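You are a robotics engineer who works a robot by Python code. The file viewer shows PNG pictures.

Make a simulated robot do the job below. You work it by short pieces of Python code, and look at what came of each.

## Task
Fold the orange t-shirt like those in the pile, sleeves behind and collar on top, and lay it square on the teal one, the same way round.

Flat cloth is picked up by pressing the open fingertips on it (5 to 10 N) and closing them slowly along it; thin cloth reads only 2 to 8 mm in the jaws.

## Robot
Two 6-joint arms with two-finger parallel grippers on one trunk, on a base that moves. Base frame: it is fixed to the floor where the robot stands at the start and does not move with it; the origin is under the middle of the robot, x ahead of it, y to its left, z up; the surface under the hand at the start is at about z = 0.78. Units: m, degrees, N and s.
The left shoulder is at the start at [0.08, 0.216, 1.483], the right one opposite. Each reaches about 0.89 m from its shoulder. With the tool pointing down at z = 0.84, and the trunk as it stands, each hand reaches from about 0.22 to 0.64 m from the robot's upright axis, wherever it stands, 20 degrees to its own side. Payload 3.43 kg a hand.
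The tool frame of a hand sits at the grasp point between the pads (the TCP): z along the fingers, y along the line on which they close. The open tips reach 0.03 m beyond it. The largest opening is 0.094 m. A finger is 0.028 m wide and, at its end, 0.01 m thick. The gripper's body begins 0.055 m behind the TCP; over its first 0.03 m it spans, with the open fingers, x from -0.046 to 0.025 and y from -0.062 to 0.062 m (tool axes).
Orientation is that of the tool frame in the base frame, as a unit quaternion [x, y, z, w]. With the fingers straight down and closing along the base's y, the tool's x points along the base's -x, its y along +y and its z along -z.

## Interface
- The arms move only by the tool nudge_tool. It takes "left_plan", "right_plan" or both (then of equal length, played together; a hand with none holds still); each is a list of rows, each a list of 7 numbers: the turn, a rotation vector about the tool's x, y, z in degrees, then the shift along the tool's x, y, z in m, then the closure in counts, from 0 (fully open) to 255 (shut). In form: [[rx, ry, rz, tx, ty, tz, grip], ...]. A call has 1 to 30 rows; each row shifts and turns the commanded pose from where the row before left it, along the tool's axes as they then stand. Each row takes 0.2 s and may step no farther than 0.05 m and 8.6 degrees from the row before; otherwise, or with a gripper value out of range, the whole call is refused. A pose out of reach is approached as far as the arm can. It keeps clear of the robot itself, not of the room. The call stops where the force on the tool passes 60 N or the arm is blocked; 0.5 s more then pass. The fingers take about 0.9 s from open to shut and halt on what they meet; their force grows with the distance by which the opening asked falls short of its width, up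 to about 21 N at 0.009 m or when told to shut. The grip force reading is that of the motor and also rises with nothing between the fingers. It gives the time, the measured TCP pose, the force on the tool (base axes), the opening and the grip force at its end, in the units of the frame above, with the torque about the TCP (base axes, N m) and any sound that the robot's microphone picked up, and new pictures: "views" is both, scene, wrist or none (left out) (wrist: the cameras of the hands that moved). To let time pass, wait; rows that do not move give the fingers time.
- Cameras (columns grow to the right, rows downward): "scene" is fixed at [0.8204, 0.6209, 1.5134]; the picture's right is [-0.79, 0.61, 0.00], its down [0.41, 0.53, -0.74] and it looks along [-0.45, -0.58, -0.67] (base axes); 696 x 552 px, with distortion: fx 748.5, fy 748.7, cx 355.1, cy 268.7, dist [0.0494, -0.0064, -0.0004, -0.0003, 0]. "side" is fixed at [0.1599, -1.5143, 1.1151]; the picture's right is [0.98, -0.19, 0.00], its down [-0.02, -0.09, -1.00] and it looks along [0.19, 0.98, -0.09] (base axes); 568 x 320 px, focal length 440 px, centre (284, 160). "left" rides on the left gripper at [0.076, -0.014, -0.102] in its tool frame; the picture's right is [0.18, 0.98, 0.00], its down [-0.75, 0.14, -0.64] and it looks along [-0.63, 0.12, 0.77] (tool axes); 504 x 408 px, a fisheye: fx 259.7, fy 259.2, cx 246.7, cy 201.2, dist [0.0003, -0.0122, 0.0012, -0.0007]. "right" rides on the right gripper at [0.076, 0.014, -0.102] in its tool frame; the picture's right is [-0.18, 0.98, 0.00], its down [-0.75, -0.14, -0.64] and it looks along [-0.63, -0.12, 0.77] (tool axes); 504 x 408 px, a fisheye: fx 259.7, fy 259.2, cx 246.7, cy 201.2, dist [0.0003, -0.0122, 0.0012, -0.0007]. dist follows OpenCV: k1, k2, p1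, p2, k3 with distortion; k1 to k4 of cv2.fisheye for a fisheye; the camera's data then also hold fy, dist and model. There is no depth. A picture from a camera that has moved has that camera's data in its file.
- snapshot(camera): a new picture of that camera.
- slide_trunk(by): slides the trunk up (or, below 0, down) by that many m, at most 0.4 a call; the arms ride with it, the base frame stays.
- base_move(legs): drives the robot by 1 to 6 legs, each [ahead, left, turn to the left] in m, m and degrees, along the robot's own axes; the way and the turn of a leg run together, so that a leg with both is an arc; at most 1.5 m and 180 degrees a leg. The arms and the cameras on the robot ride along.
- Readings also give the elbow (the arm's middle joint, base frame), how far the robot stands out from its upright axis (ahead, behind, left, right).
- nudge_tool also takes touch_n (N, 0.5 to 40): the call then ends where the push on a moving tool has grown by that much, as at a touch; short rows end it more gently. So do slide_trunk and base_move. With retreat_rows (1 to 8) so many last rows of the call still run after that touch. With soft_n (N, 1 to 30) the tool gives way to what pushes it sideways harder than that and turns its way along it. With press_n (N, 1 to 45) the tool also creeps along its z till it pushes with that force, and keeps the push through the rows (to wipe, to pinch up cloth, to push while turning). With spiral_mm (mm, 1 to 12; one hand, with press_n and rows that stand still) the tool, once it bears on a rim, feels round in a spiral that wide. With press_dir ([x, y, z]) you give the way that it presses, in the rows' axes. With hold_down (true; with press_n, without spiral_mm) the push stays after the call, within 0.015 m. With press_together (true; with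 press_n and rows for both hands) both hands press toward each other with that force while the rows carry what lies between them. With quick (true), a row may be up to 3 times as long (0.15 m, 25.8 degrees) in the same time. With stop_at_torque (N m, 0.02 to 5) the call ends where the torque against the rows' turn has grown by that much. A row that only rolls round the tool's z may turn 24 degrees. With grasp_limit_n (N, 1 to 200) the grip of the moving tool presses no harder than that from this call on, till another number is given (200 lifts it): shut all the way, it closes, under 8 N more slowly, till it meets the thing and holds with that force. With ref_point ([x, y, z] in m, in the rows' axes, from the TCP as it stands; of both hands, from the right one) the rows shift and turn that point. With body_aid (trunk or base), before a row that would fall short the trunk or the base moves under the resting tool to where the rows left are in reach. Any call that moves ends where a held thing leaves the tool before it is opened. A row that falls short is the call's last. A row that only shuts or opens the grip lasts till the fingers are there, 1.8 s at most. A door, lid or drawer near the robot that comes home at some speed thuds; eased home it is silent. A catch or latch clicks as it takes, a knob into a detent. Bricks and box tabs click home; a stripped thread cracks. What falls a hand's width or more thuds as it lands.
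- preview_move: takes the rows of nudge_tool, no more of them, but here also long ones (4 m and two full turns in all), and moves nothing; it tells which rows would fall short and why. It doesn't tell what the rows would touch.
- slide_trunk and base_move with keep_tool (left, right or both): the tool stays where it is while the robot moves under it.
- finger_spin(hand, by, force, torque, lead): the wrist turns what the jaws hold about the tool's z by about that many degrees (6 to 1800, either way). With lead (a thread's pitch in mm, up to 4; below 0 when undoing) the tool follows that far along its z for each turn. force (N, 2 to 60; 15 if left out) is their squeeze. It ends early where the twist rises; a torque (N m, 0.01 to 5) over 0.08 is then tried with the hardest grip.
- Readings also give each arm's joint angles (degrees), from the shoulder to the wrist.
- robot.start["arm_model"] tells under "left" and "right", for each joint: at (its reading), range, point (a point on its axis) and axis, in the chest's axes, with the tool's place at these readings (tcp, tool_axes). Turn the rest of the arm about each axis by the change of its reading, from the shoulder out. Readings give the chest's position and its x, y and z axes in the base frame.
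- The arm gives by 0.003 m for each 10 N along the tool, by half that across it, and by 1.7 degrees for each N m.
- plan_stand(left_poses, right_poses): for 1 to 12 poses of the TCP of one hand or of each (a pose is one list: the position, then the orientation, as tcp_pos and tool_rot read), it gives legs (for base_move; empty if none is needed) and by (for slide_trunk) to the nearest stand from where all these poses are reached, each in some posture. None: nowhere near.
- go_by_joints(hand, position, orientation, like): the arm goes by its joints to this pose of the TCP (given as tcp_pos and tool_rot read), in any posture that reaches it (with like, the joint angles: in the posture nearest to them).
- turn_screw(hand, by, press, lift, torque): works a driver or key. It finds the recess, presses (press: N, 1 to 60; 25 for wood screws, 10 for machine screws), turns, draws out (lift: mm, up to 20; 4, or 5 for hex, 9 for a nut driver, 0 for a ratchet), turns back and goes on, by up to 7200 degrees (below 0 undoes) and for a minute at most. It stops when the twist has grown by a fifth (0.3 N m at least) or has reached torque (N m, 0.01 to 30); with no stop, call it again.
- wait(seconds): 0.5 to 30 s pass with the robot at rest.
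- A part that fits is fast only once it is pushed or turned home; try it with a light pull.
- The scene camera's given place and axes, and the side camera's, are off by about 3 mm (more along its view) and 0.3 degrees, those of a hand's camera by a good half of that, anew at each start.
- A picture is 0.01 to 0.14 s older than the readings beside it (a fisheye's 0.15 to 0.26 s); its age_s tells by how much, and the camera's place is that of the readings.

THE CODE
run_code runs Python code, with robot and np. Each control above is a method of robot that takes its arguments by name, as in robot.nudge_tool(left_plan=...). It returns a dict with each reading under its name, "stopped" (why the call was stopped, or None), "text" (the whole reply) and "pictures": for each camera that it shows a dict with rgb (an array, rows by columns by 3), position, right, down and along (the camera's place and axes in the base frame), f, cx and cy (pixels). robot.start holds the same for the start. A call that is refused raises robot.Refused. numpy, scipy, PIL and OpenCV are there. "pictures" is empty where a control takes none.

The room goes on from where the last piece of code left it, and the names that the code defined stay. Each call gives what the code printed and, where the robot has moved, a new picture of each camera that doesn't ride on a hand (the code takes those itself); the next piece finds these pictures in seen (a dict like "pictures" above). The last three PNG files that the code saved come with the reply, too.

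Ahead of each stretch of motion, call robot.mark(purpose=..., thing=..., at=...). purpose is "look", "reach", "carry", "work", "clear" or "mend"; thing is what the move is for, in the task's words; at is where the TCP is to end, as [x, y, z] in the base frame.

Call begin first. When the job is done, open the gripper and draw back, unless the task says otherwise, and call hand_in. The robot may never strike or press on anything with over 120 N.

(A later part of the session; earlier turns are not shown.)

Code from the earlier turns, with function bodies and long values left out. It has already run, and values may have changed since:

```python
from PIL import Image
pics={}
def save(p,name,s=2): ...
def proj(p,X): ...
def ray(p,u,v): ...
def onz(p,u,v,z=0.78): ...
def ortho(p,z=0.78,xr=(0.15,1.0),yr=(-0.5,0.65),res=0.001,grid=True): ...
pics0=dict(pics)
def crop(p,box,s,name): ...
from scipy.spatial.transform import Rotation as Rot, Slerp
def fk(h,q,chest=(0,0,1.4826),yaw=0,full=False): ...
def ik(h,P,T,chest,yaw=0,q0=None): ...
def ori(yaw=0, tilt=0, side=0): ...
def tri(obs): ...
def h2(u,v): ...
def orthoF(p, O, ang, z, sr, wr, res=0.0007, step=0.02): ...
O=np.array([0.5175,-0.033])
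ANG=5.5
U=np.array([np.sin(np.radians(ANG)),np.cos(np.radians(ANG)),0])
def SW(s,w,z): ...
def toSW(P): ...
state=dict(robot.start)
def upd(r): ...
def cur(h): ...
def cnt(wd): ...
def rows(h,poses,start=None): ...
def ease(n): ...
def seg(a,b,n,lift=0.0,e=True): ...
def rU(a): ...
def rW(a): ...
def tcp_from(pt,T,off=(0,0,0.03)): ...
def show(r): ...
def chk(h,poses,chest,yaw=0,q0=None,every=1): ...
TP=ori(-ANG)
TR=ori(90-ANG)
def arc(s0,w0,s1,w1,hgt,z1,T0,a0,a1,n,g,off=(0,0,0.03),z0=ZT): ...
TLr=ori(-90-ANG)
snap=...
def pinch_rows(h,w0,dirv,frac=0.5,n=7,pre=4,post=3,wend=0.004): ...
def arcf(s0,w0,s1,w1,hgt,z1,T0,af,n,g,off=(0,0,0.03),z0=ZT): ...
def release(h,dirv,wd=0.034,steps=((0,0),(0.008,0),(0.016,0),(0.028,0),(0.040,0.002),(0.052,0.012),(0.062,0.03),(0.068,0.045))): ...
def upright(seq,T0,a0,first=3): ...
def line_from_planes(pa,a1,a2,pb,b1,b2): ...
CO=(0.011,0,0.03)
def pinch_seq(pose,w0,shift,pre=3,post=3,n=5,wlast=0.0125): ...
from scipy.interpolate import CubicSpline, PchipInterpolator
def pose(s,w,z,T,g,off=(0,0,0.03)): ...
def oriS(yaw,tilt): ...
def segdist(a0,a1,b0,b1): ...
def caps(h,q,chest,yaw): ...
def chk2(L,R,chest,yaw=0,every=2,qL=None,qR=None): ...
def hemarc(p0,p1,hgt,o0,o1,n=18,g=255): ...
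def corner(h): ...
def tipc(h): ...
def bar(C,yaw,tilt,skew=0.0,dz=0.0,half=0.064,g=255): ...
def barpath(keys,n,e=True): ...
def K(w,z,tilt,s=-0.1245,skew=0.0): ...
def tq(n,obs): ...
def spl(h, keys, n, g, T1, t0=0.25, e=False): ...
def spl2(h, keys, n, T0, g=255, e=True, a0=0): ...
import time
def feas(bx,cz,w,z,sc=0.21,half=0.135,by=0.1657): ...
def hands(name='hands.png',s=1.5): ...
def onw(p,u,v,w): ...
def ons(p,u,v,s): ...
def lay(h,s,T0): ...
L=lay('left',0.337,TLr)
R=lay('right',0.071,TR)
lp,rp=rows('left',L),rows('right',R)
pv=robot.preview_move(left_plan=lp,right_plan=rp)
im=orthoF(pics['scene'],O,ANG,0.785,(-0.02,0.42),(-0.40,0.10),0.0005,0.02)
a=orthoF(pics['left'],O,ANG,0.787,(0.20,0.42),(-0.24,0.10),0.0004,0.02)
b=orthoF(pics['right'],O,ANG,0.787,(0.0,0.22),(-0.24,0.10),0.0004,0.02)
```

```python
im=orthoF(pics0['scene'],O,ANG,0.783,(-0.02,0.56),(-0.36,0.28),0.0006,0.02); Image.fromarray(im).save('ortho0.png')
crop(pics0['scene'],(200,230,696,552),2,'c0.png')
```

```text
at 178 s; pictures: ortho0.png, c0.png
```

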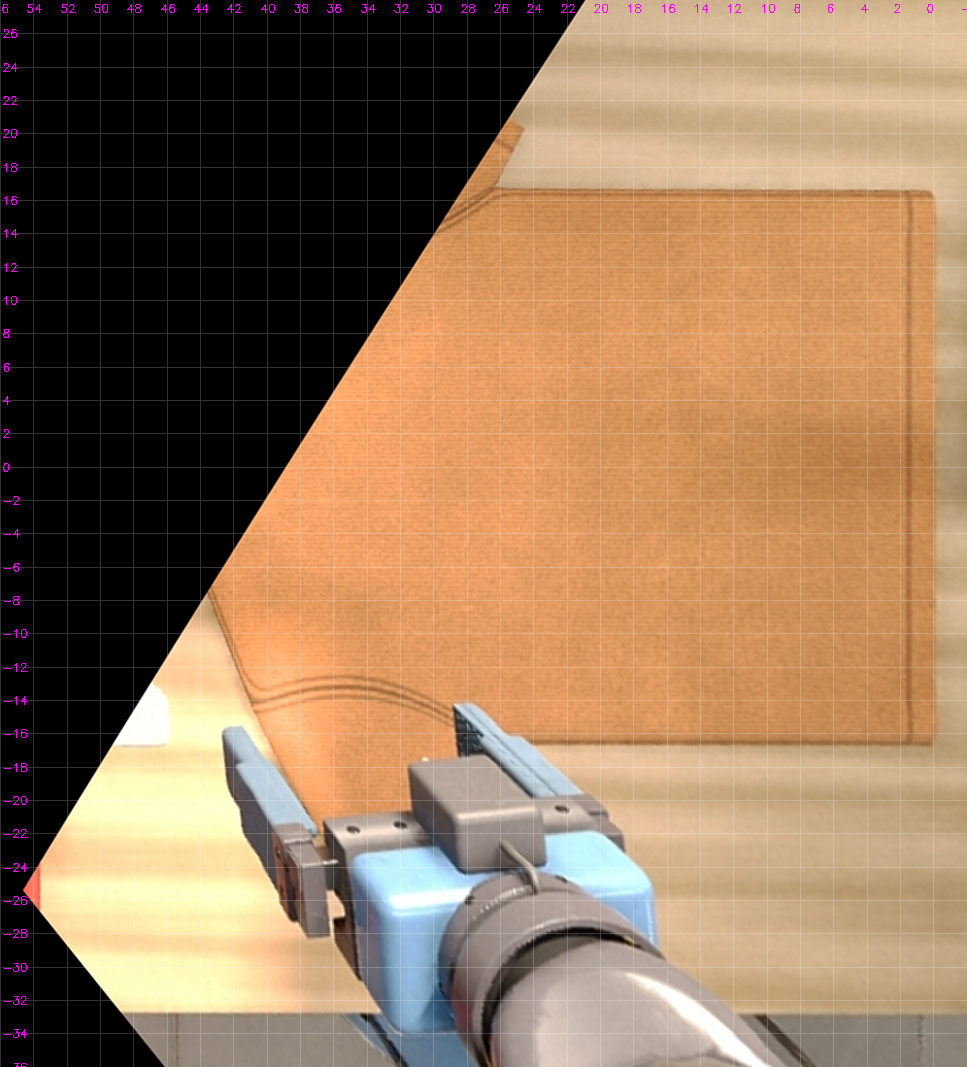

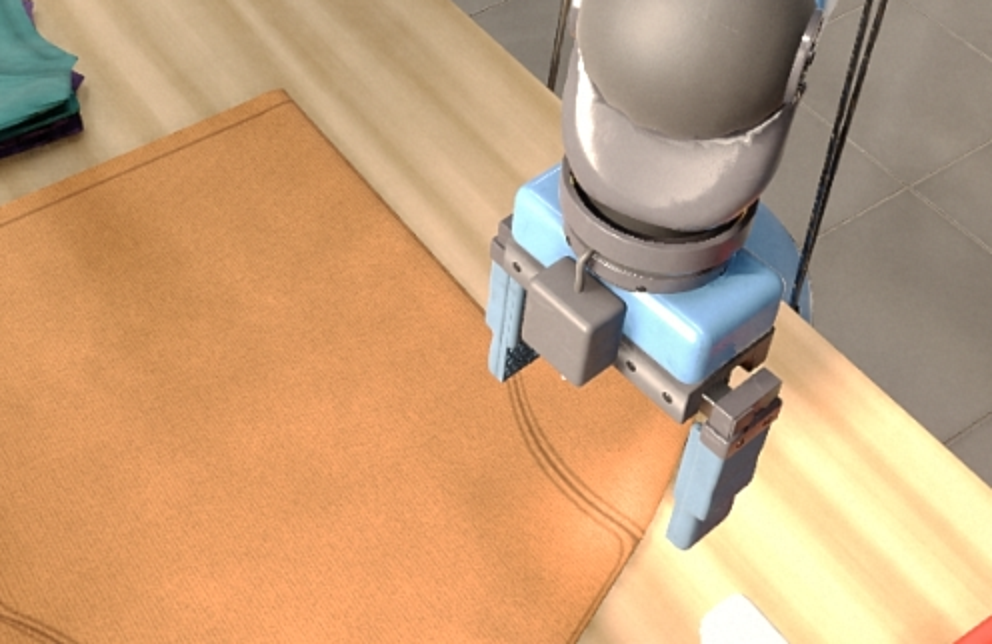

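```python
print(TP.round(3))
def chk3(L,R,chest,yaw,qL,qR):
    worst=9;bad=0;info=None
    for i,(a,b) in enumerate(zip(L,R)):
        qL,eL=ik('left',a[0],a[1],np.array(chest),yaw,qL);qR,eR=ik('right',b[0],b[1],np.array(chest),yaw,qR)
        best=min((segdist(x[1],x[2],y[1],y[2])-x[3]-y[3],x[0],y[0]) for x in caps('left',qL,chest,yaw) for y in caps('right',qR,chest,yaw))
        if best[0]<worst: worst=best[0];info=(i,best[1],best[2])
        bad=max(bad,eL,eR)
    return round(worst,3),info,round(bad,1),qL.round(0),qR.round(0)
def flip(s0,s1,w0,w1,hgt,z0,z1,n,T0,tw,tu=lambda x:0,g=255):
    out=[]
    for x in ease(n):
        th=np.pi*x;c=(1-np.cos(th))/2
        out.append(pose(s0+(s1-s0)*c,w0+(w1-w0)*c,z0+(z1-z0)*c+hgt*np.sin(th),rW(tw(x))@rU(tu(x))@T0,g))
    return out
ch=state['chest position'];yaw=-0.5
for tn,tf,ou in ((0,0,0),(30,0,0),(30,30,0),(45,30,0),(45,30,15),(45,45,10)):
    L=flip(0.340,0.249,-0.315,-0.315,0.04,0.782,0.795,6,TP,lambda x:tn*x,lambda x:ou*x)
    R=flip(0.28,0.145,-0.04,-0.04,0.05,0.785,0.795,6,TP,lambda x:tf*x)
    L=[pose(0.35,-0.315,0.782,TP,0)]+L;R=[pose(0.285,-0.04,0.785,TP,0)]+R
    print('leftfold',tn,tf,ou,chk3(L,R,ch,yaw,[0,0,0,100,0,-100,0],[0,30,0,70,0,-100,0]))
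    R=flip(0.07,0.165,-0.315,-0.315,0.04,0.782,0.795,6,TP,lambda x:-tn*x,lambda x:ou*x)
    L=flip(0.13,0.29,-0.04,-0.04,0.05,0.785,0.795,6,TP,lambda x:-tf*x)
    R=[pose(0.06,-0.315,0.782,TP,0)]+R;L=[pose(0.12,-0.04,0.785,TP,0)]+L
    print('rightfold',tn,tf,ou,chk3(L,R,ch,yaw,[0,30,0,70,0,-100,0],[0,0,0,100,0,-100,0]))
```

```text
[[-0.995  0.096  0.   ]
 [ 0.096  0.995  0.   ]
 [ 0.     0.    -1.   ]]
leftfold 0 0 0 (np.float64(0.103), (6, 'fore', 'fore'), np.float64(23.3), array([ -23.,   -4.,    0.,  118.,    0., -115.,   18.]), array([-18.,  41.,   0.,  53.,  -0., -94.,  23.]))
rightfold 0 0 0 (np.float64(0.052), (6, 'fore', 'fore'), np.float64(22.8), array([-11.,  40.,   0.,  55.,   0., -95.,   6.]), array([ -38.,    3.,    0.,  111.,    0., -114.,   43.]))
leftfold 30 0 0 (np.float64(0.027), (6, 'fore', 'fore'), np.float64(41.9), array([ -39.,    1.,    0.,  104.,  -29., -115.,   23.]), array([-18.,  41.,   0.,  53.,  -0., -94.,  23.]))
rightfold 30 0 0 (np.float64(-0.013), (5, 'fore', 'fore'), np.float64(65.5), array([-11.,  40.,   0.,  55.,   0., -95.,   6.]), array([ -48.,   15.,    0.,   83.,  -21., -115.,   46.]))
leftfold 30 30 0 (np.float64(0.074), (6, 'fore', 'fore'), np.float64(41.9), array([ -39.,    1.,    0.,  104.,  -29., -115.,   23.]), array([ -7.,  34.,   0.,  60.,  29., -88.,  12.]))
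rightfold 30 30 0 (np.float64(0.028), (5, 'fore', 'fore'), np.float64(65.5), array([  1.,  41.,   0.,  48.,  30., -92.,  -6.]), array([ -48.,   15.,    0.,   83.,  -21., -115.,   46.]))
leftfold 45 30 0 (np.float64(0.05), (6, 'fore', 'fore'), np.float64(54.7), array([ -44.,    5.,    0.,   91.,  -41., -115.,   25.]), array([ -7.,  34.,   0.,  60.,  29., -88.,  12.]))
rightfold 45 30 0 (np.float64(0.014), (4, 'fore', 'fore'), np.float64(84.7), array([  1.,  41.,   0.,  48.,  30., -92.,  -6.]), array([ -52.,   36.,    0.,   40.,  -26., -115.,   54.]))
leftfold 45 30 15 (np.float64(0.039), (6, 'fore', 'upper'), np.float64(20.5), array([ -52.,   -1.,    0.,  101.,  -47., -115.,   25.]), array([ -7.,  34.,   0.,  60.,  29., -88.,  12.]))
rightfold 45 30 15 (np.float64(0.004), (4, 'upper', 'fore'), np.float64(57.9), array([  1.,  41.,   0.,  48.,  30., -92.,  -6.]), array([ -57.,   16.,    0.,   75.,  -40., -115.,   44.]))
leftfold 45 45 10 (np.float64(0.06), (6, 'fore', 'upper'), np.float64(28.8), array([ -49.,    1.,    0.,   98.,  -45., -115.,   25.]), array([ -1.,  33.,   0.,  55.,  45., -84.,   3.]))
rightfold 45 45 10 (np.float64(0.022), (4, 'upper', 'fore'), np.float64(67.2), array([  6.,  46.,   0.,  31.,  44., -88., -17.]), array([ -55.,   20.,    0.,   69.,  -37., -115.,   46.]))
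at 178 s; pictures: none, as the robot has not moved
```

```python
def test(side,ch,yaw,tn,tf,on,of,t0=0):
    n=4
    if side=='L':
        L=[pose(0.35,-0.315,0.782,rU(on)@TP,0)]+flip(0.340,0.249,-0.315,-0.315,0.04,0.782,0.795,n,TP,lambda x:tn*x,lambda x:on)
        R=[pose(0.285,-0.04,0.785,rU(of)@TP,0)]+flip(0.28,0.145,-0.04,-0.04,0.05,0.785,0.795,n,TP,lambda x:tf*x,lambda x:of)
        return chk3(L,R,ch,yaw,[0,0,0,100,0,-100,0],[0,30,0,70,0,-100,0])
    R=[pose(0.06,-0.315,0.782,rU(on)@TP,0)]+flip(0.07,0.165,-0.315,-0.315,0.04,0.782,0.795,n,TP,lambda x:-tn*x,lambda x:on)
    L=[pose(0.12,-0.04,0.785,rU(of)@TP,0)]+flip(0.13,0.29,-0.04,-0.04,0.05,0.785,0.795,n,TP,lambda x:-tf*x,lambda x:of)
    return chk3(L,R,ch,yaw,[0,30,0,70,0,-100,0],[0,0,0,100,0,-100,0])
t=time.time()
for cz in (1.294,1.35):
  for on in (10,25):
    for side in 'LR':
        for by in (0.157,):
            o=test(side,[-0.145,by,cz],-0.5,42,25,on,10)
            print(cz,on,side,by,o)
print(time.time()-t)
```

```text
1.294 10 L 0.157 (np.float64(0.028), (4, 'fore', 'fore'), np.float64(19.5), array([ -48.,    0.,    0.,  101.,  -43., -115.,   25.]), array([-10.,  27.,   0.,  73.,  21., -83.,  17.]))
1.294 10 R 0.157 (np.float64(-0.011), (3, 'fore', 'fore'), np.float64(58.2), array([ -1.,  31.,   0.,  66.,  25., -88.,  -1.]), array([ -55.,   17.,    0.,   75.,  -35., -115.,   45.]))
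1.294 25 L 0.157 (np.float64(0.041), (4, 'fore', 'upper'), np.float64(0.0), array([ -55.,   -6.,    0.,  107.,  -49., -108.,   27.]), array([-10.,  27.,   0.,  73.,  21., -83.,  17.]))
1.294 25 R 0.157 (np.float64(-0.019), (3, 'upper', 'fore'), np.float64(19.3), array([ -1.,  31.,   0.,  66.,  25., -88.,  -1.]), array([ -61.,   10.,    0.,   86.,  -46., -115.,   42.]))
1.35 10 L 0.157 (np.float64(0.034), (4, 'fore', 'fore'), np.float64(17.2), array([ -49.,    1.,    0.,   92.,  -40., -112.,   31.]), array([-10.,  27.,   0.,  62.,  22., -74.,  14.]))
1.35 10 R 0.157 (np.float64(-0.009), (3, 'fore', 'fore'), np.float64(18.7), array([ -1.,  32.,   0.,  54.,  26., -78.,  -6.]), array([ -56.,   18.,    0.,   68.,  -32., -115.,   50.]))
1.35 25 L 0.157 (np.float64(0.063), (4, 'fore', 'upper'), np.float64(17.2), array([ -55.,   -6.,    0.,   97.,  -47., -102.,   35.]), array([-10.,  27.,   0.,  62.,  22., -74.,  14.]))
1.35 25 R 0.157 (np.float64(-0.005), (3, 'upper', 'fore'), np.float64(0.0), array([ -1.,  32.,   0.,  54.,  26., -78.,  -6.]), array([ -62.,   11.,    0.,   77.,  -42., -112.,   50.]))
1.560821533203125
at 178 s; pictures: none, as the robot has not moved
```

```python
qL,qR=state['left_joint angles'],state['right_joint angles']
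for on in (0,5,10,15):
    for z in (0.782,0.835):
        q,e=ik('left',*pose(0.35,-0.315,z,rU(on)@TP,0)[:2],np.array(state['chest position']),-0.5,[0,0,0,100,0,-100,0]);print(on,z,q.round(0),round(e,1))
for of in (0,5,10,15):
    for z in (0.785,0.85):
        q,e=ik('right',*pose(0.285,-0.03,z,rU(of)@TP,0)[:2],np.array(state['chest position']),-0.5,[0,30,0,70,0,-100,0]);print(of,z,q.round(0),round(e,1))
n=14
L=spl('left',[(0.345,-0.16,0.865),(0.352,-0.305,0.835)],n,cnt(0.032),rU(18)@TP,t0=0.0,e=True)
R=spl('right',[(0.16,-0.02,0.868),(0.262,-0.04,0.85)],n,cnt(0.032),rU(12)@TP,t0=0.0,e=True)
chk2(L,R,state['chest position'],-0.5,3,qL,qR)
lp,rp=rows('left',L),rows('right',R)
print(max(np.linalg.norm(x[:3]) for x in lp),max(np.linalg.norm(x[:3]) for x in rp))
pv=robot.preview_move(left_plan=lp,right_plan=rp);print(pv['text'][:300])
```

```text
0 0.782 [  -4.   -7.    0.  119.   -0. -113.   -1.] 0.0
0 0.835 [  -4.   -7.    0.  126.   -0. -115.   -1.] 27.7
5 0.782 [  -4.  -10.    0.  122.    0. -107.   -1.] 0.0
5 0.835 [  -4.   -8.    0.  129.    0. -115.   -1.] 8.7
10 0.782 [  -4.  -13.    0.  125.    0. -101.   -1.] 0.0
10 0.835 [  -4.  -10.    0.  132.    0. -112.   -1.] 0.0
15 0.782 [ -4. -17.   0. 127.   0. -95.  -1.] 0.0
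15 0.835 [  -4.  -14.    0.  134.    0. -105.   -1.] 0.0
0 0.785 [-29.  61.   0.  12.   0. -71.  34.] 27.0
0 0.85 [-29.  67.   0.  12.   0. -78.  34.] 8.0
5 0.785 [-30.  61.   0.  12.  -3. -68.  36.] 14.2
5 0.85 [-30.  59.   0.  28.  -3. -83.  35.] 0.0
10 0.785 [-31.  60.   0.  12.  -6. -65.  38.] 2.1
10 0.85 [-31.  52.   0.  41.  -6. -85.  36.] 0.0
15 0.785 [-32.  50.   0.  33.  -9. -71.  39.] 0.0
15 0.85 [-32.  47.   0.  49.  -9. -85.  37.] 0.0
0 L [  -6   46   56    0 -101  -85] 0 R [ -10   45   58    0 -102  -71] 0 gap 0.156 box box
3 L [  -5   31   83    3 -110  -68] 0 R [ -13   43   62    1 -102  -50] 0 gap 0.142 box body
6 L [  -3   16  107    4 -114  -45] 0 R [ -19   42   65    0 -100  -22] 0 gap 0.119 box body
9 L [  -3    0  124    3 -111  -22] 0 R [-24  42  63  -3 -96   7] 0 gap 0.139 box cam
12 L [  -4  -12  133    1 -104   -5] 0 R [-29  44  57  -6 -91  30] 0 gap 0.131 box cam
13 L [  -4  -14  134    0 -102   -1] 0 R [-30  45  55  -7 -90  34] 0 gap 0.135 box cam
8.328502473214344 8.273715853883576
every row is in reach
at 178 s; pictures: scene, side
```

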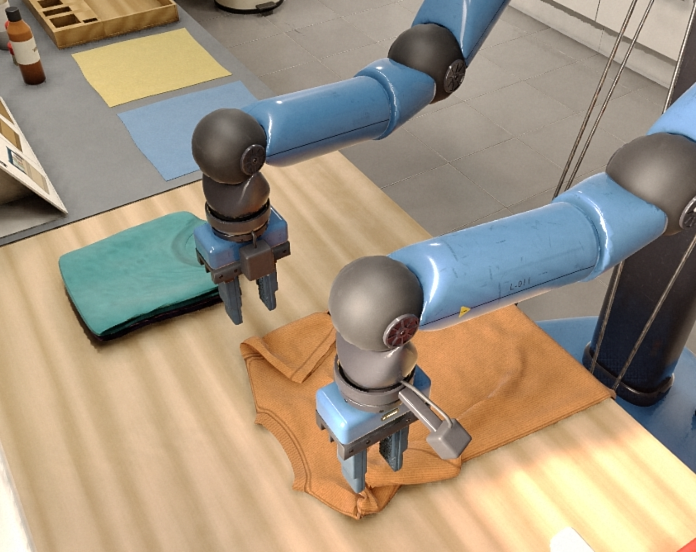

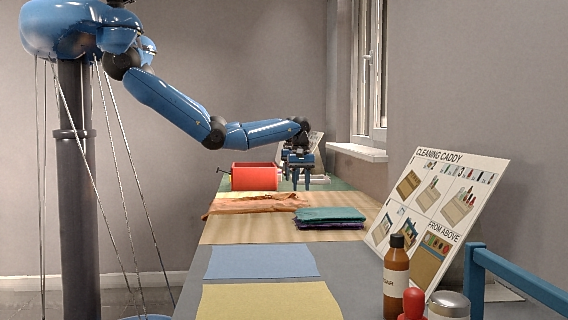

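```python
robot.mark(purpose='reach',thing='left hem corner and left sleeve of the orange t-shirt',at=[float(x) for x in SW(0.352,-0.315,0.812)])
r=robot.nudge_tool(left_plan=lp,right_plan=rp,views='wrist');show(r)
snap('scene','left','right');hands(s=2)
crop(pics['scene'],(225,290,485,530),4,'c.png')
im=orthoF(pics['scene'],O,ANG,0.787,(-0.02,0.42),(-0.40,0.10),0.0005,0.02); Image.fromarray(im).save('ortho.png')
```

```text
stopped: None t 181.8 chest [-0.1455, 0.1571, 1.2937]
left tcp [0.2395 0.3482 0.864 ] tipSW [ 0.3529 -0.3039  0.8355] F [-0.7, -2.0, -2.5] w 0.0337 gf 0.1 q [-4.0, -14.2, 0.0, 134.0, 0.2, -101.6, -1.2]
right tcp [0.496  0.2322 0.8791] tipSW [ 0.2618 -0.0407  0.8497] F [0.7, 0.2, -1.1] w 0.0315 gf 0.1 q [-30.0, 44.3, 0.0, 55.8, -7.0, -90.4, 34.1]
at 182 s; pictures: scene, side, c.png, ortho.png
```

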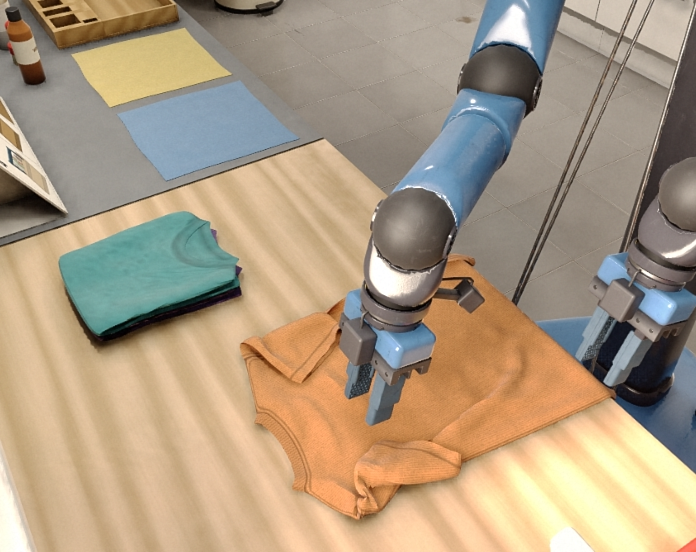

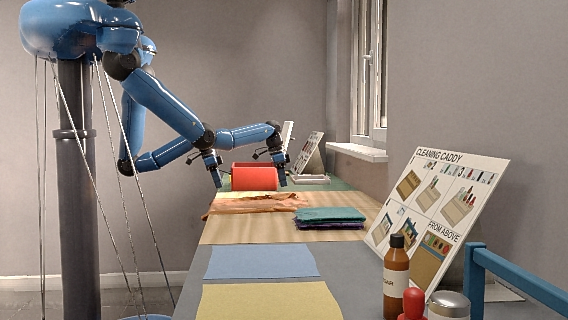

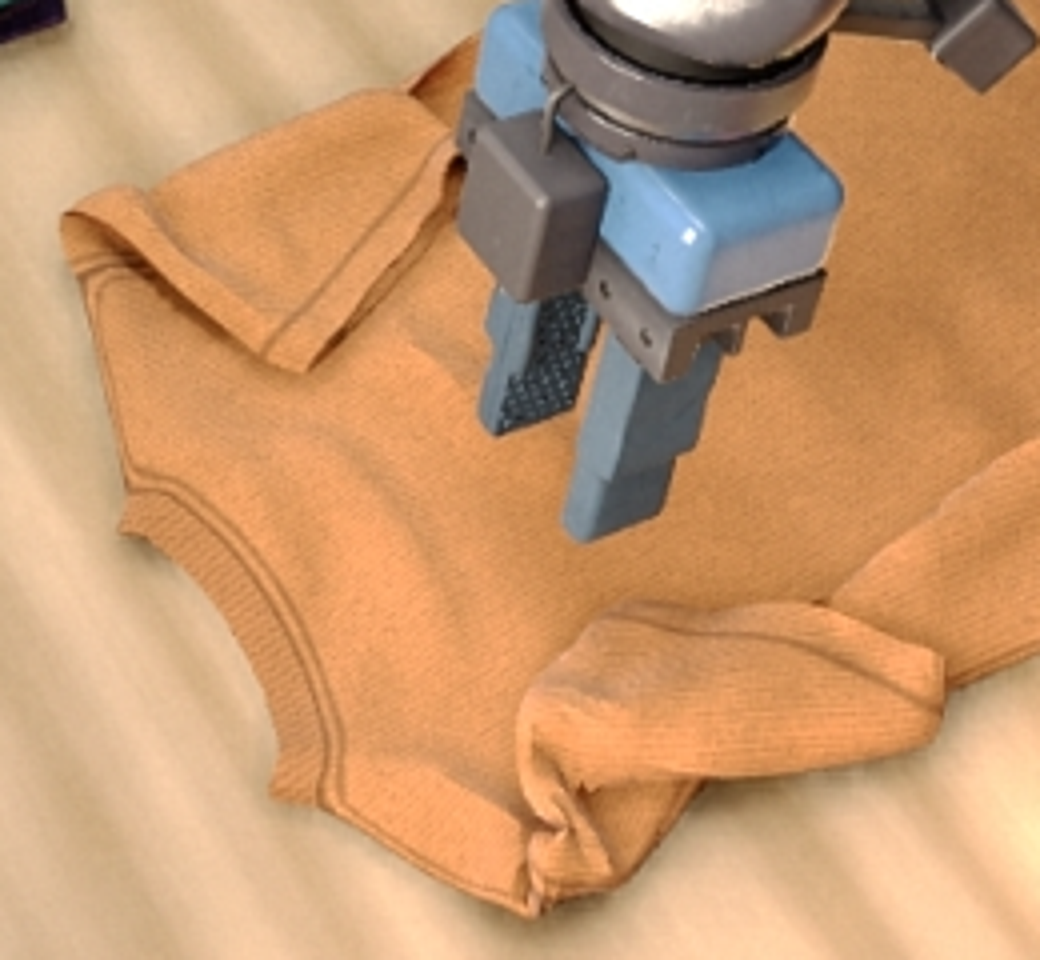

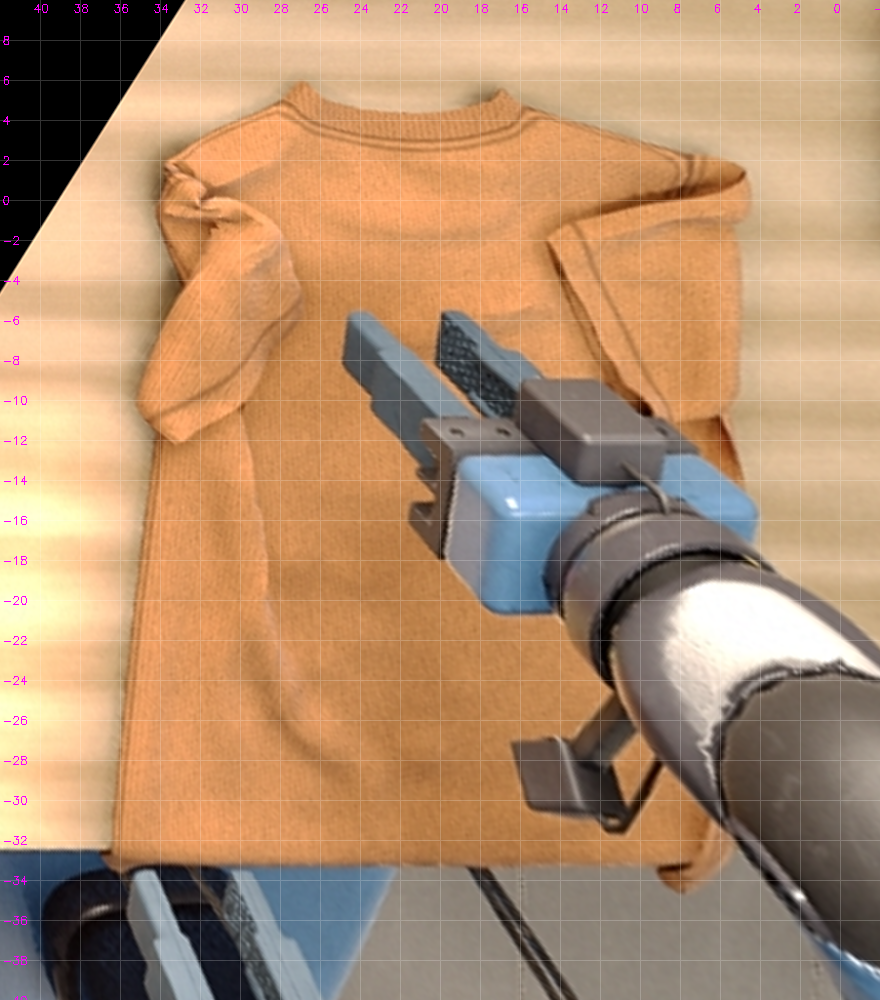

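```python
save(pics['left'],'l.png',2); save(pics['right'],'r.png',2)
a=orthoF(pics['right'],O,ANG,0.792,(0.22,0.40),(-0.16,0.08),0.0003,0.02)
b=orthoF(pics['scene'],O,ANG,0.792,(0.22,0.40),(-0.16,0.08),0.0003,0.02)
Image.fromarray(np.hstack([a,b])).save('b.png')
```

```text
at 182 s; pictures: l.png, r.png, b.png
```

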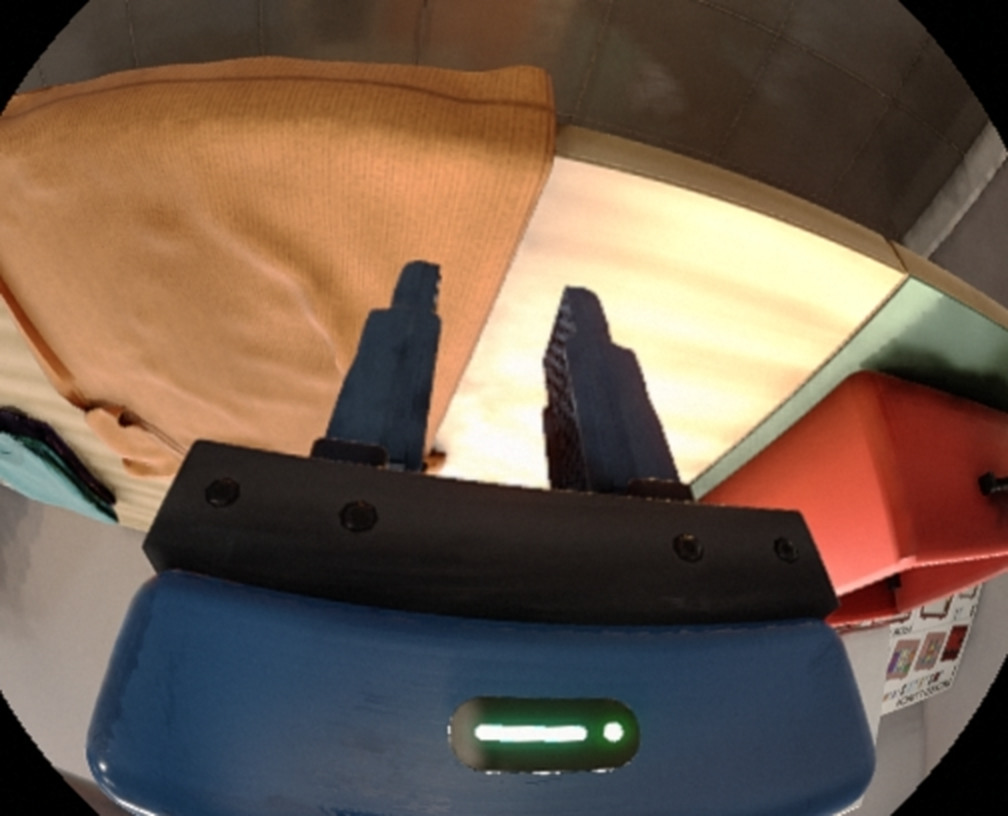

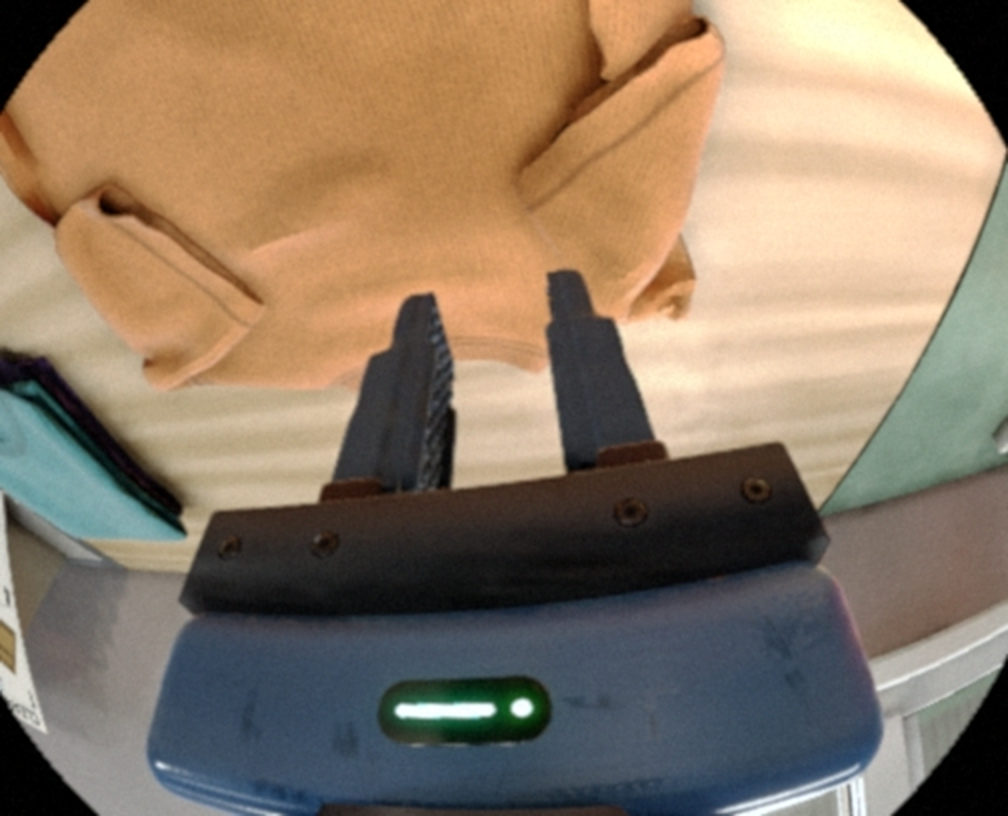

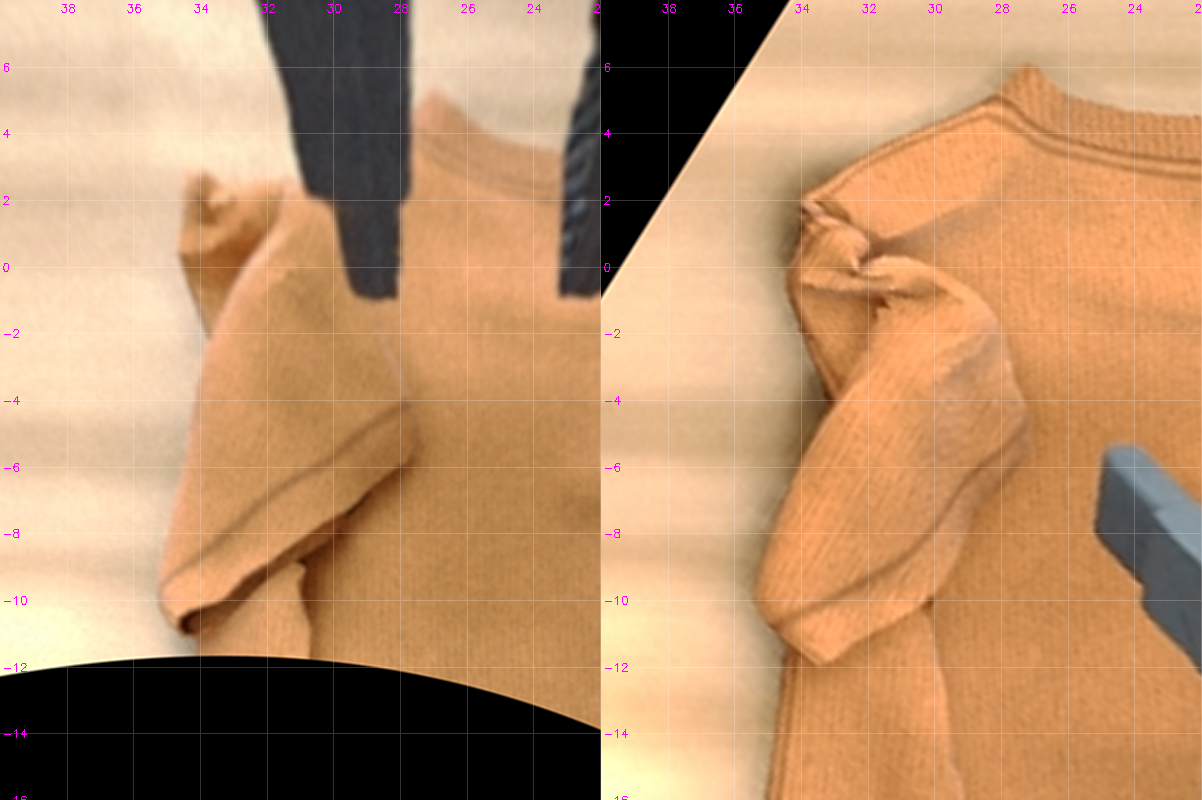

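```python
lf=pics['left']
print('edge pts',[toSW(onz(lf,u/2,v/2,0.782)).round(3) for u,v in ((553,158),(520,238),(480,330),(445,415))])
print('table edge',[toSW(onz(lf,u/2,v/2,0.780)).round(3) for u,v in ((560,157),(700,189),(900,275))])
for w in (-0.345,-0.355,-0.365):
    print(w,[onw(lf,u/2,v/2,w) for u,v in ((548,70),(420,66),(275,57),(140,68))])
crop(pics['scene'],(570,360,650,420),8,'a.png')
snap('side');crop(pics['side'],(190,185,250,235),14,'b.png')
```

```text
edge pts [array([ 0.367, -0.329,  0.782]), array([ 0.363, -0.291,  0.782]), array([ 0.357, -0.233,  0.782]), array([ 0.348, -0.151,  0.782])]
table edge [array([ 0.369, -0.329,  0.78 ]), array([ 0.422, -0.331,  0.78 ]), array([ 0.539, -0.327,  0.78 ])]
-0.345 [array([ 0.362, -0.345,  0.738]), array([ 0.316, -0.345,  0.756]), array([ 0.26 , -0.345,  0.755]), array([ 0.198, -0.345,  0.757])]
-0.355 [array([ 0.359, -0.355,  0.765]), array([ 0.319, -0.355,  0.781]), array([ 0.271, -0.355,  0.78 ]), array([ 0.217, -0.355,  0.782])]
-0.365 [array([ 0.356, -0.365,  0.793]), array([ 0.322, -0.365,  0.806]), array([ 0.282, -0.365,  0.805]), array([ 0.237, -0.365,  0.806])]
at 182 s; pictures: a.png, b.png
```

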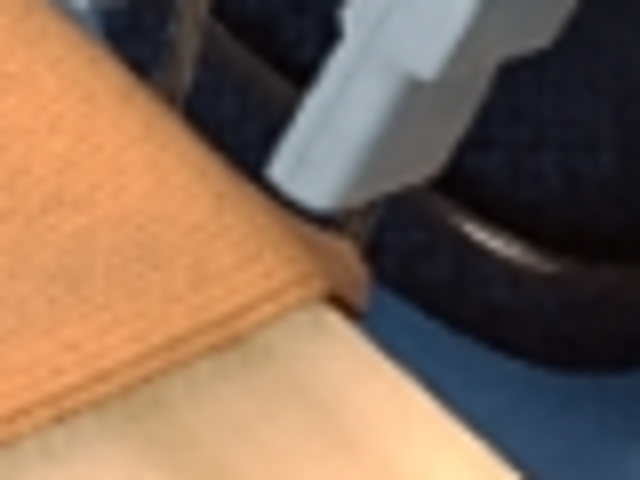

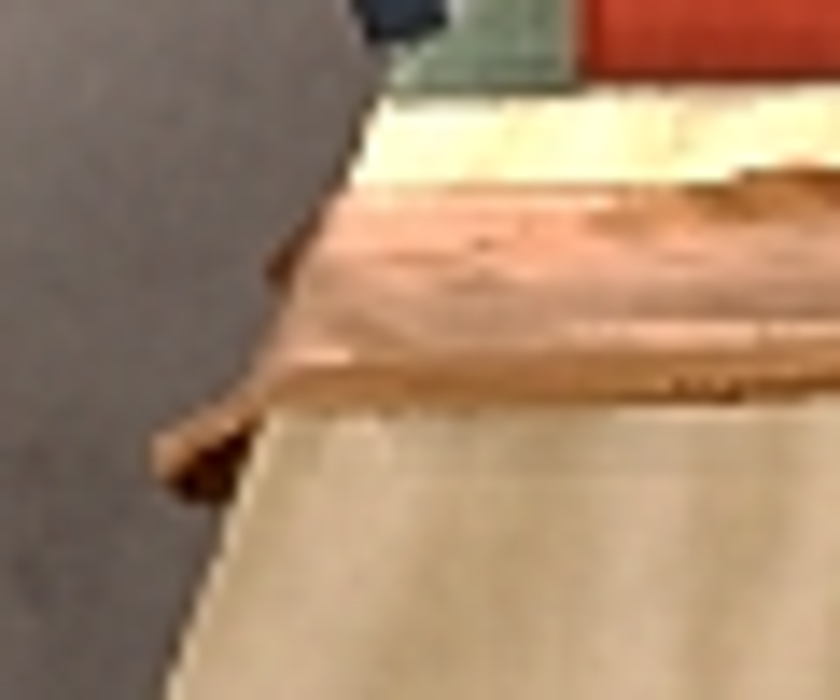

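```python
TLn=rU(6)@TP;TRf=rU(17)@TP
wl,wr=0.032,0.030
a=(cur('left')[0],cur('left')[1],cnt(wl));b=(cur('right')[0],cur('right')[1],cnt(wr))
pL=pose(0.353,-0.323,0.785,TLn,cnt(wl),CO);pR=pose(0.289,-0.050,0.790,TRf,cnt(wr),CO)
pR1=pose(0.288,-0.050,0.82,TRf,cnt(wr),CO);pL1=pose(0.353,-0.321,0.808,rU(10)@TP,cnt(wl),CO)
L=seg(a,pL1,3,e=False)+seg(pL1,pL,3);R=seg(b,pR1,3,e=False)+seg(pR1,pR,3)
lp,rp=rows('left',L),rows('right',R)
pv=robot.preview_move(left_plan=lp,right_plan=rp);print(pv['text'][:300])
if pv['text'].startswith('every'):
    r=robot.nudge_tool(left_plan=lp,right_plan=rp,views='wrist');show(r);print(corner('left'),corner('right'))
    snap('scene','left','right');hands(s=1.5)
    crop(pics['scene'],(300,380,485,530),5,'c.png')
```

```text
every row is in reach
stopped: None t 184.1 chest [-0.1453, 0.1569, 1.2937]
left tcp [0.2372 0.3477 0.8155] tipSW [ 0.3522 -0.3124  0.7857] F [0.1, -0.7, 1.5] w 0.0337 gf 0.1 q [-4.2, -10.0, 0.0, 122.8, 0.0, -106.8, -0.6]
right tcp [0.497  0.2591 0.8217] tipSW [ 0.2887 -0.0396  0.793 ] F [0.7, 0.2, -0.2] w 0.0295 gf 0.0 q [-33.1, 45.1, 0.0, 43.2, -10.9, -75.0, 40.1]
[ 0.35211779 -0.32332478  0.78452032] [ 0.28876737 -0.05012725  0.78979352]
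at 184 s; pictures: scene, side, hands.png, c.png
```

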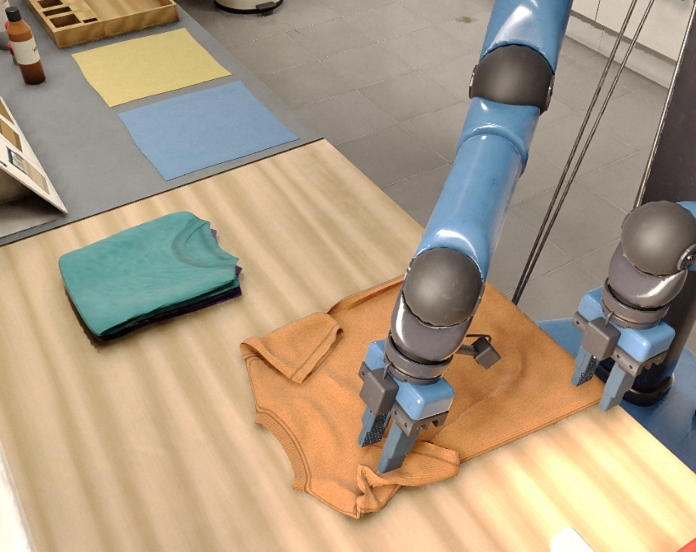

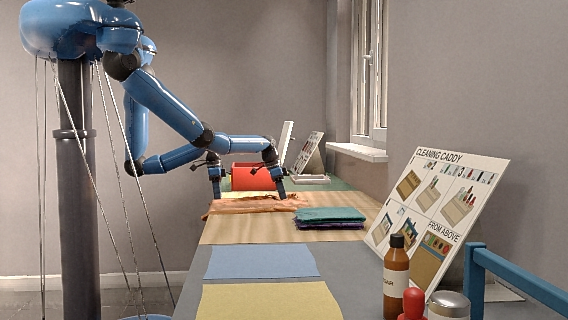

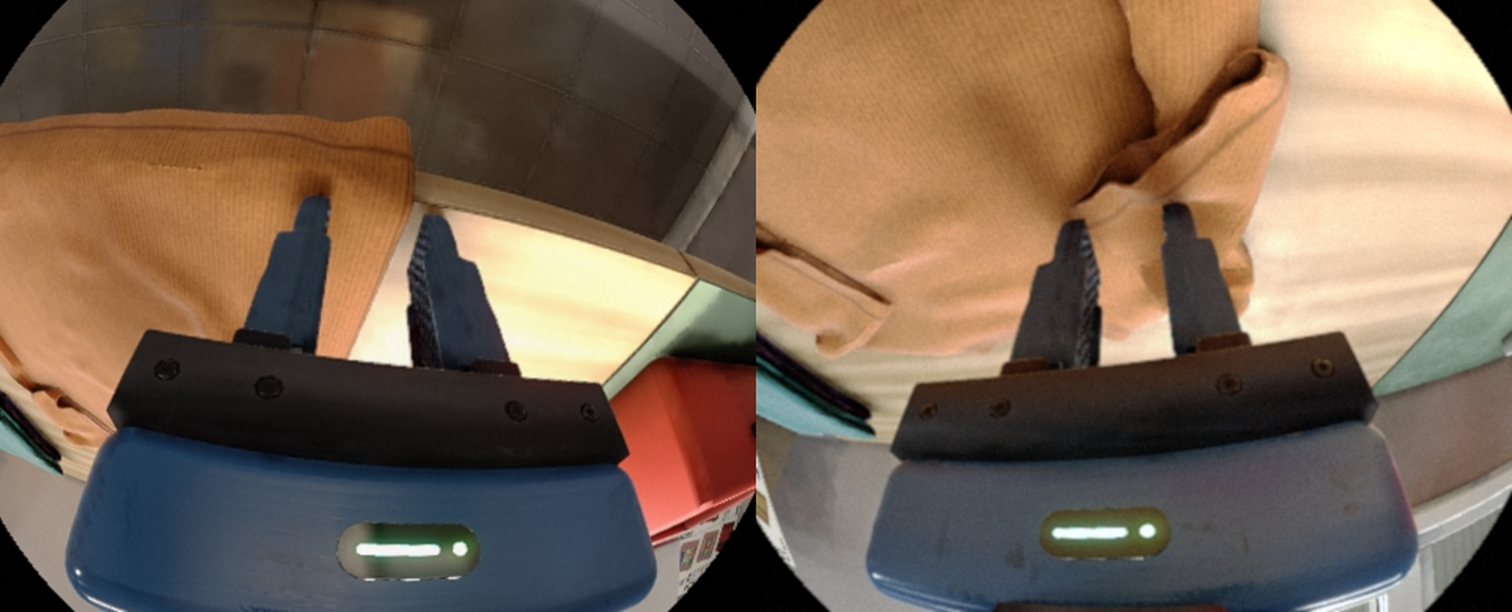

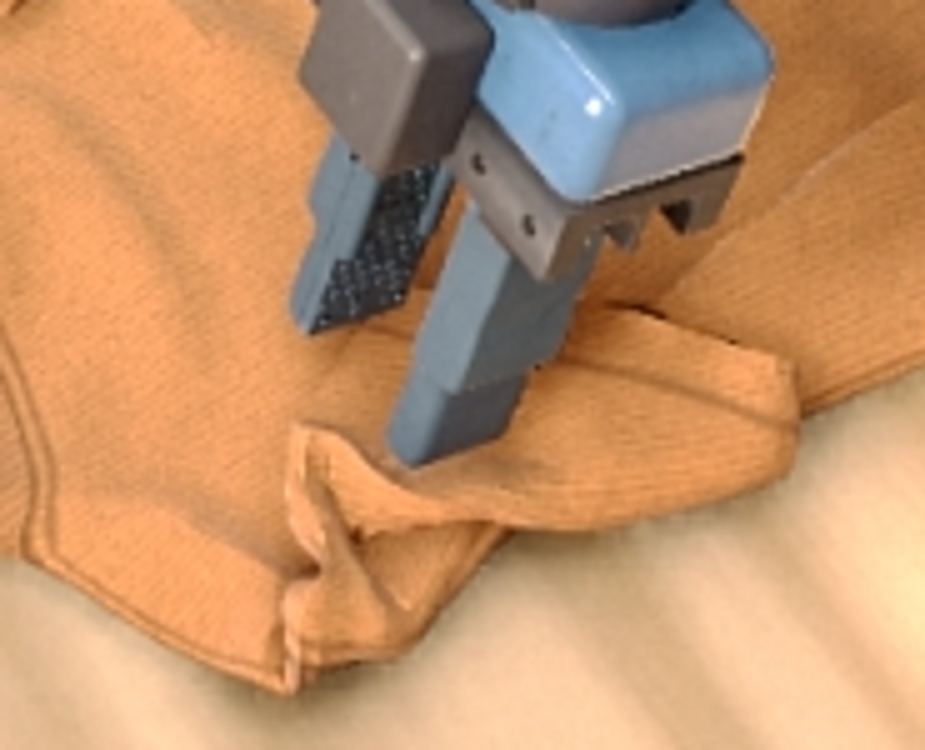

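```python
L=pinch_seq(pose(0.353,-0.323,0.783,TLn,0,CO),0.0335,-U*0.0135,pre=3,post=3,n=5)
R=pinch_seq(pose(0.289,-0.050,0.787,TRf,0,CO),0.030,-U*0.011,pre=3,post=3,n=5)
a=np.radians(12)
r=robot.nudge_tool(left_plan=rows('left',L),right_plan=rows('right',R),press_n=6,press_dir=[float(np.sin(a)),0,float(np.cos(a))],views='wrist');show(r);print(corner('left'),corner('right'))
snap('scene','left','right');hands(s=1.5)
crop(pics['scene'],(300,380,485,530),5,'c.png')
```

```text
stopped: None t 186.7 chest [-0.1469, 0.157, 1.2938]
left tcp [0.2357 0.3359 0.8129] tipSW [ 0.3402 -0.3128  0.7831] F [-0.4, 2.8, 7.7] w 0.004 gf 2.9 q [-6.5, -9.9, 0.0, 122.2, 0.0, -106.4, 1.2]
right tcp [0.4968 0.2499 0.8164] tipSW [ 0.28   -0.0388  0.7878] F [2.5, 2.6, 5.7] w 0.0033 gf 5.5 q [-32.2, 43.5, 0.0, 45.1, -10.2, -74.6, 38.8]
[ 0.34019863 -0.32374021  0.78193381] [ 0.27999974 -0.04926619  0.7844867 ]
at 187 s; pictures: scene, side, hands.png, c.png
```

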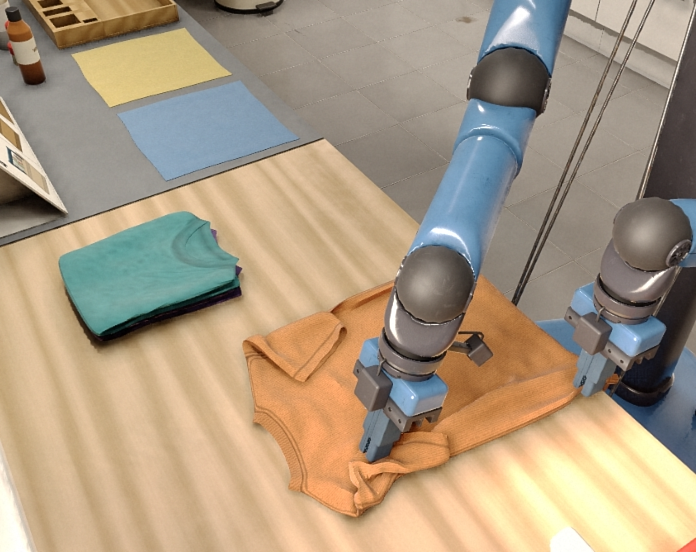

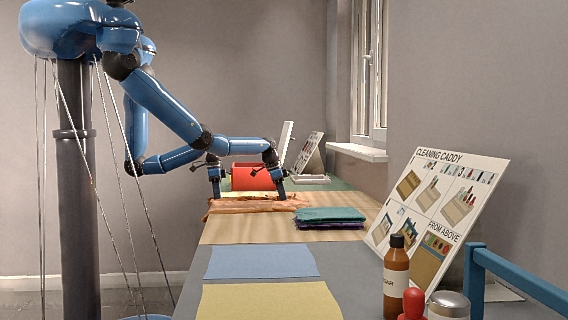

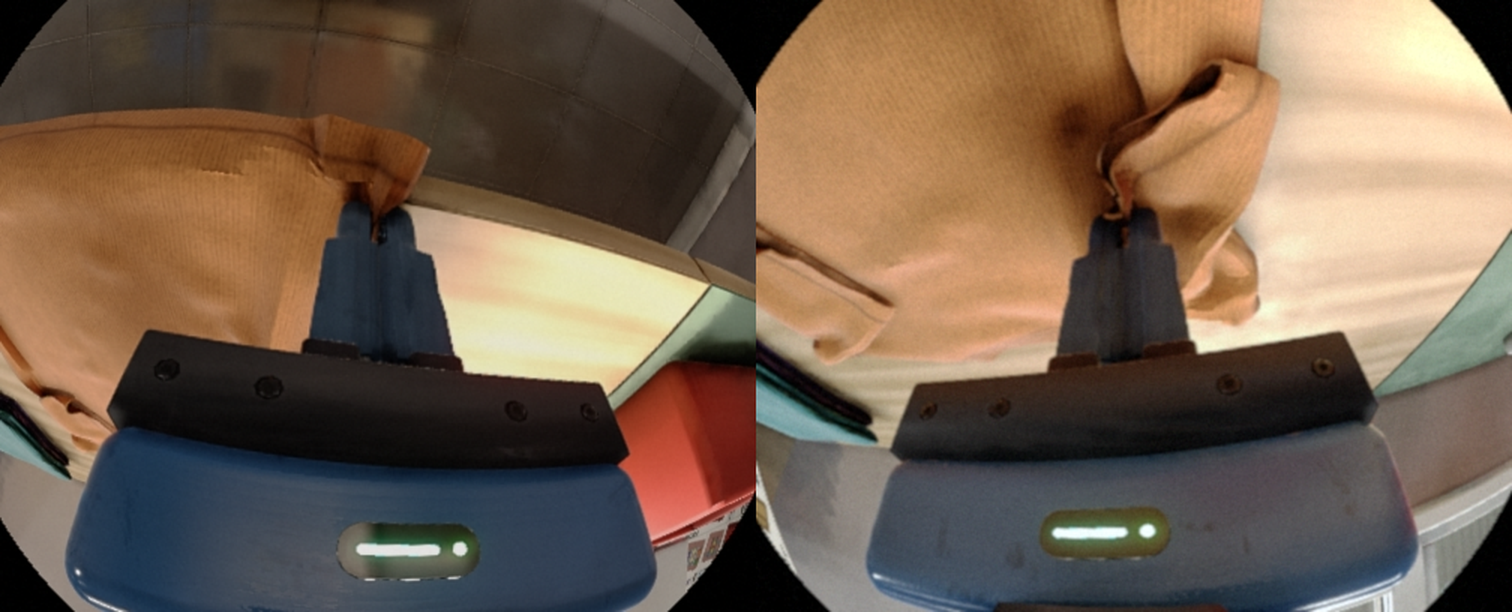

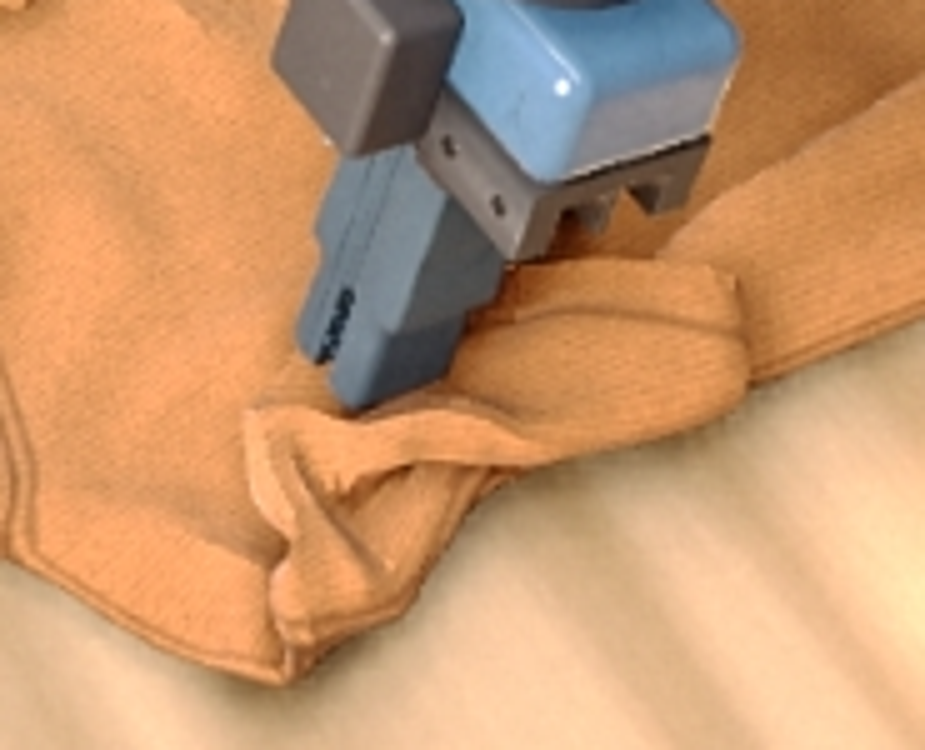

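```python
def spl3(h,keys,n,T0,k0,g=255,e=True,off=(0,0,0.03)):
    # tips through (s,w,z,lean ahead,lean to +U,yaw)
    keys=np.array([list(tipc(h))+list(k0)]+list(keys),float);f=PchipInterpolator(np.linspace(0,1,len(keys)),keys)
    return [pose(*k[:3],rW(k[4])@Rot.from_euler('z',k[5],degrees=True).as_matrix()@rU(k[3])@T0,g,off) for k in f(ease(n) if e else np.arange(1,n+1)/n)]
def go(L,R,views='wrist',**kw):
    d={}
    if L: d['left_plan']=rows('left',L)
    if R: d['right_plan']=rows('right',R)
    pv=robot.preview_move(**d)
    if not pv['text'].startswith('every'): print('NOT RUN:',pv['text'][:600]);return None
    r=robot.nudge_tool(**d,views=views,**kw);show(r);return r
n=9
L=spl3('left',[(0.336,-0.313,0.800,12,4,0),(0.320,-0.313,0.818,18,12,0),(0.297,-0.313,0.827,22,20,0)],n,TP,(6,0,0))
R=spl3('right',[(0.290,-0.039,0.825,17,0,2),(0.303,-0.039,0.872,17,3,5),(0.305,-0.039,0.912,17,6,8)],n,TP,(17,0,0))
chk2(L,R,state['chest position'],-0.5,3,state['left_joint angles'],state['right_joint angles'])
robot.mark(purpose='work',thing='left side and sleeve of the orange t-shirt (fold onto the back)',at=[float(x) for x in SW(0.245,-0.313,0.82)])
r=go(L,R)
snap('scene','left','right');hands(s=1.5)
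crop(pics['scene'],(225,270,665,530),3,'c.png')
```

```text
0 L [  -7  -11  123   -1 -106    2] 0 R [-33  45  45 -11 -76  39] 0 gap 0.089 fore fore
3 L [ -14  -14  129   -8 -102    5] 0 R [-33  45  51  -9 -82  36] 0 gap 0.080 fore fore
6 L [ -29  -15  130  -22 -101   14] 0 R [-32  45  62  -5 -89  31] 0 gap 0.055 fore fore
8 L [ -35  -14  129  -28 -102   17] 0 R [-32  45  65  -3 -91  29] 0 gap 0.042 fore fore
stopped: None t 189.8 chest [-0.1451, 0.1569, 1.2937]
left tcp [0.2223 0.2843 0.8497] tipSW [ 0.2969 -0.313   0.8235] F [0.5, -2.0, -0.4] w 0.0024 gf 20.9 q [-34.9, -14.7, 0.0, 128.7, -27.7, -101.4, 17.3]
right tcp [0.5    0.2709 0.936 ] tipSW [ 0.3046 -0.0381  0.9075] F [1.2, 0.5, -2.6] w 0.0026 gf 4.1 q [-31.8, 44.8, 0.0, 64.2, -3.8, -91.5, 29.1]
at 190 s; pictures: scene, side, hands.png, c.png
```

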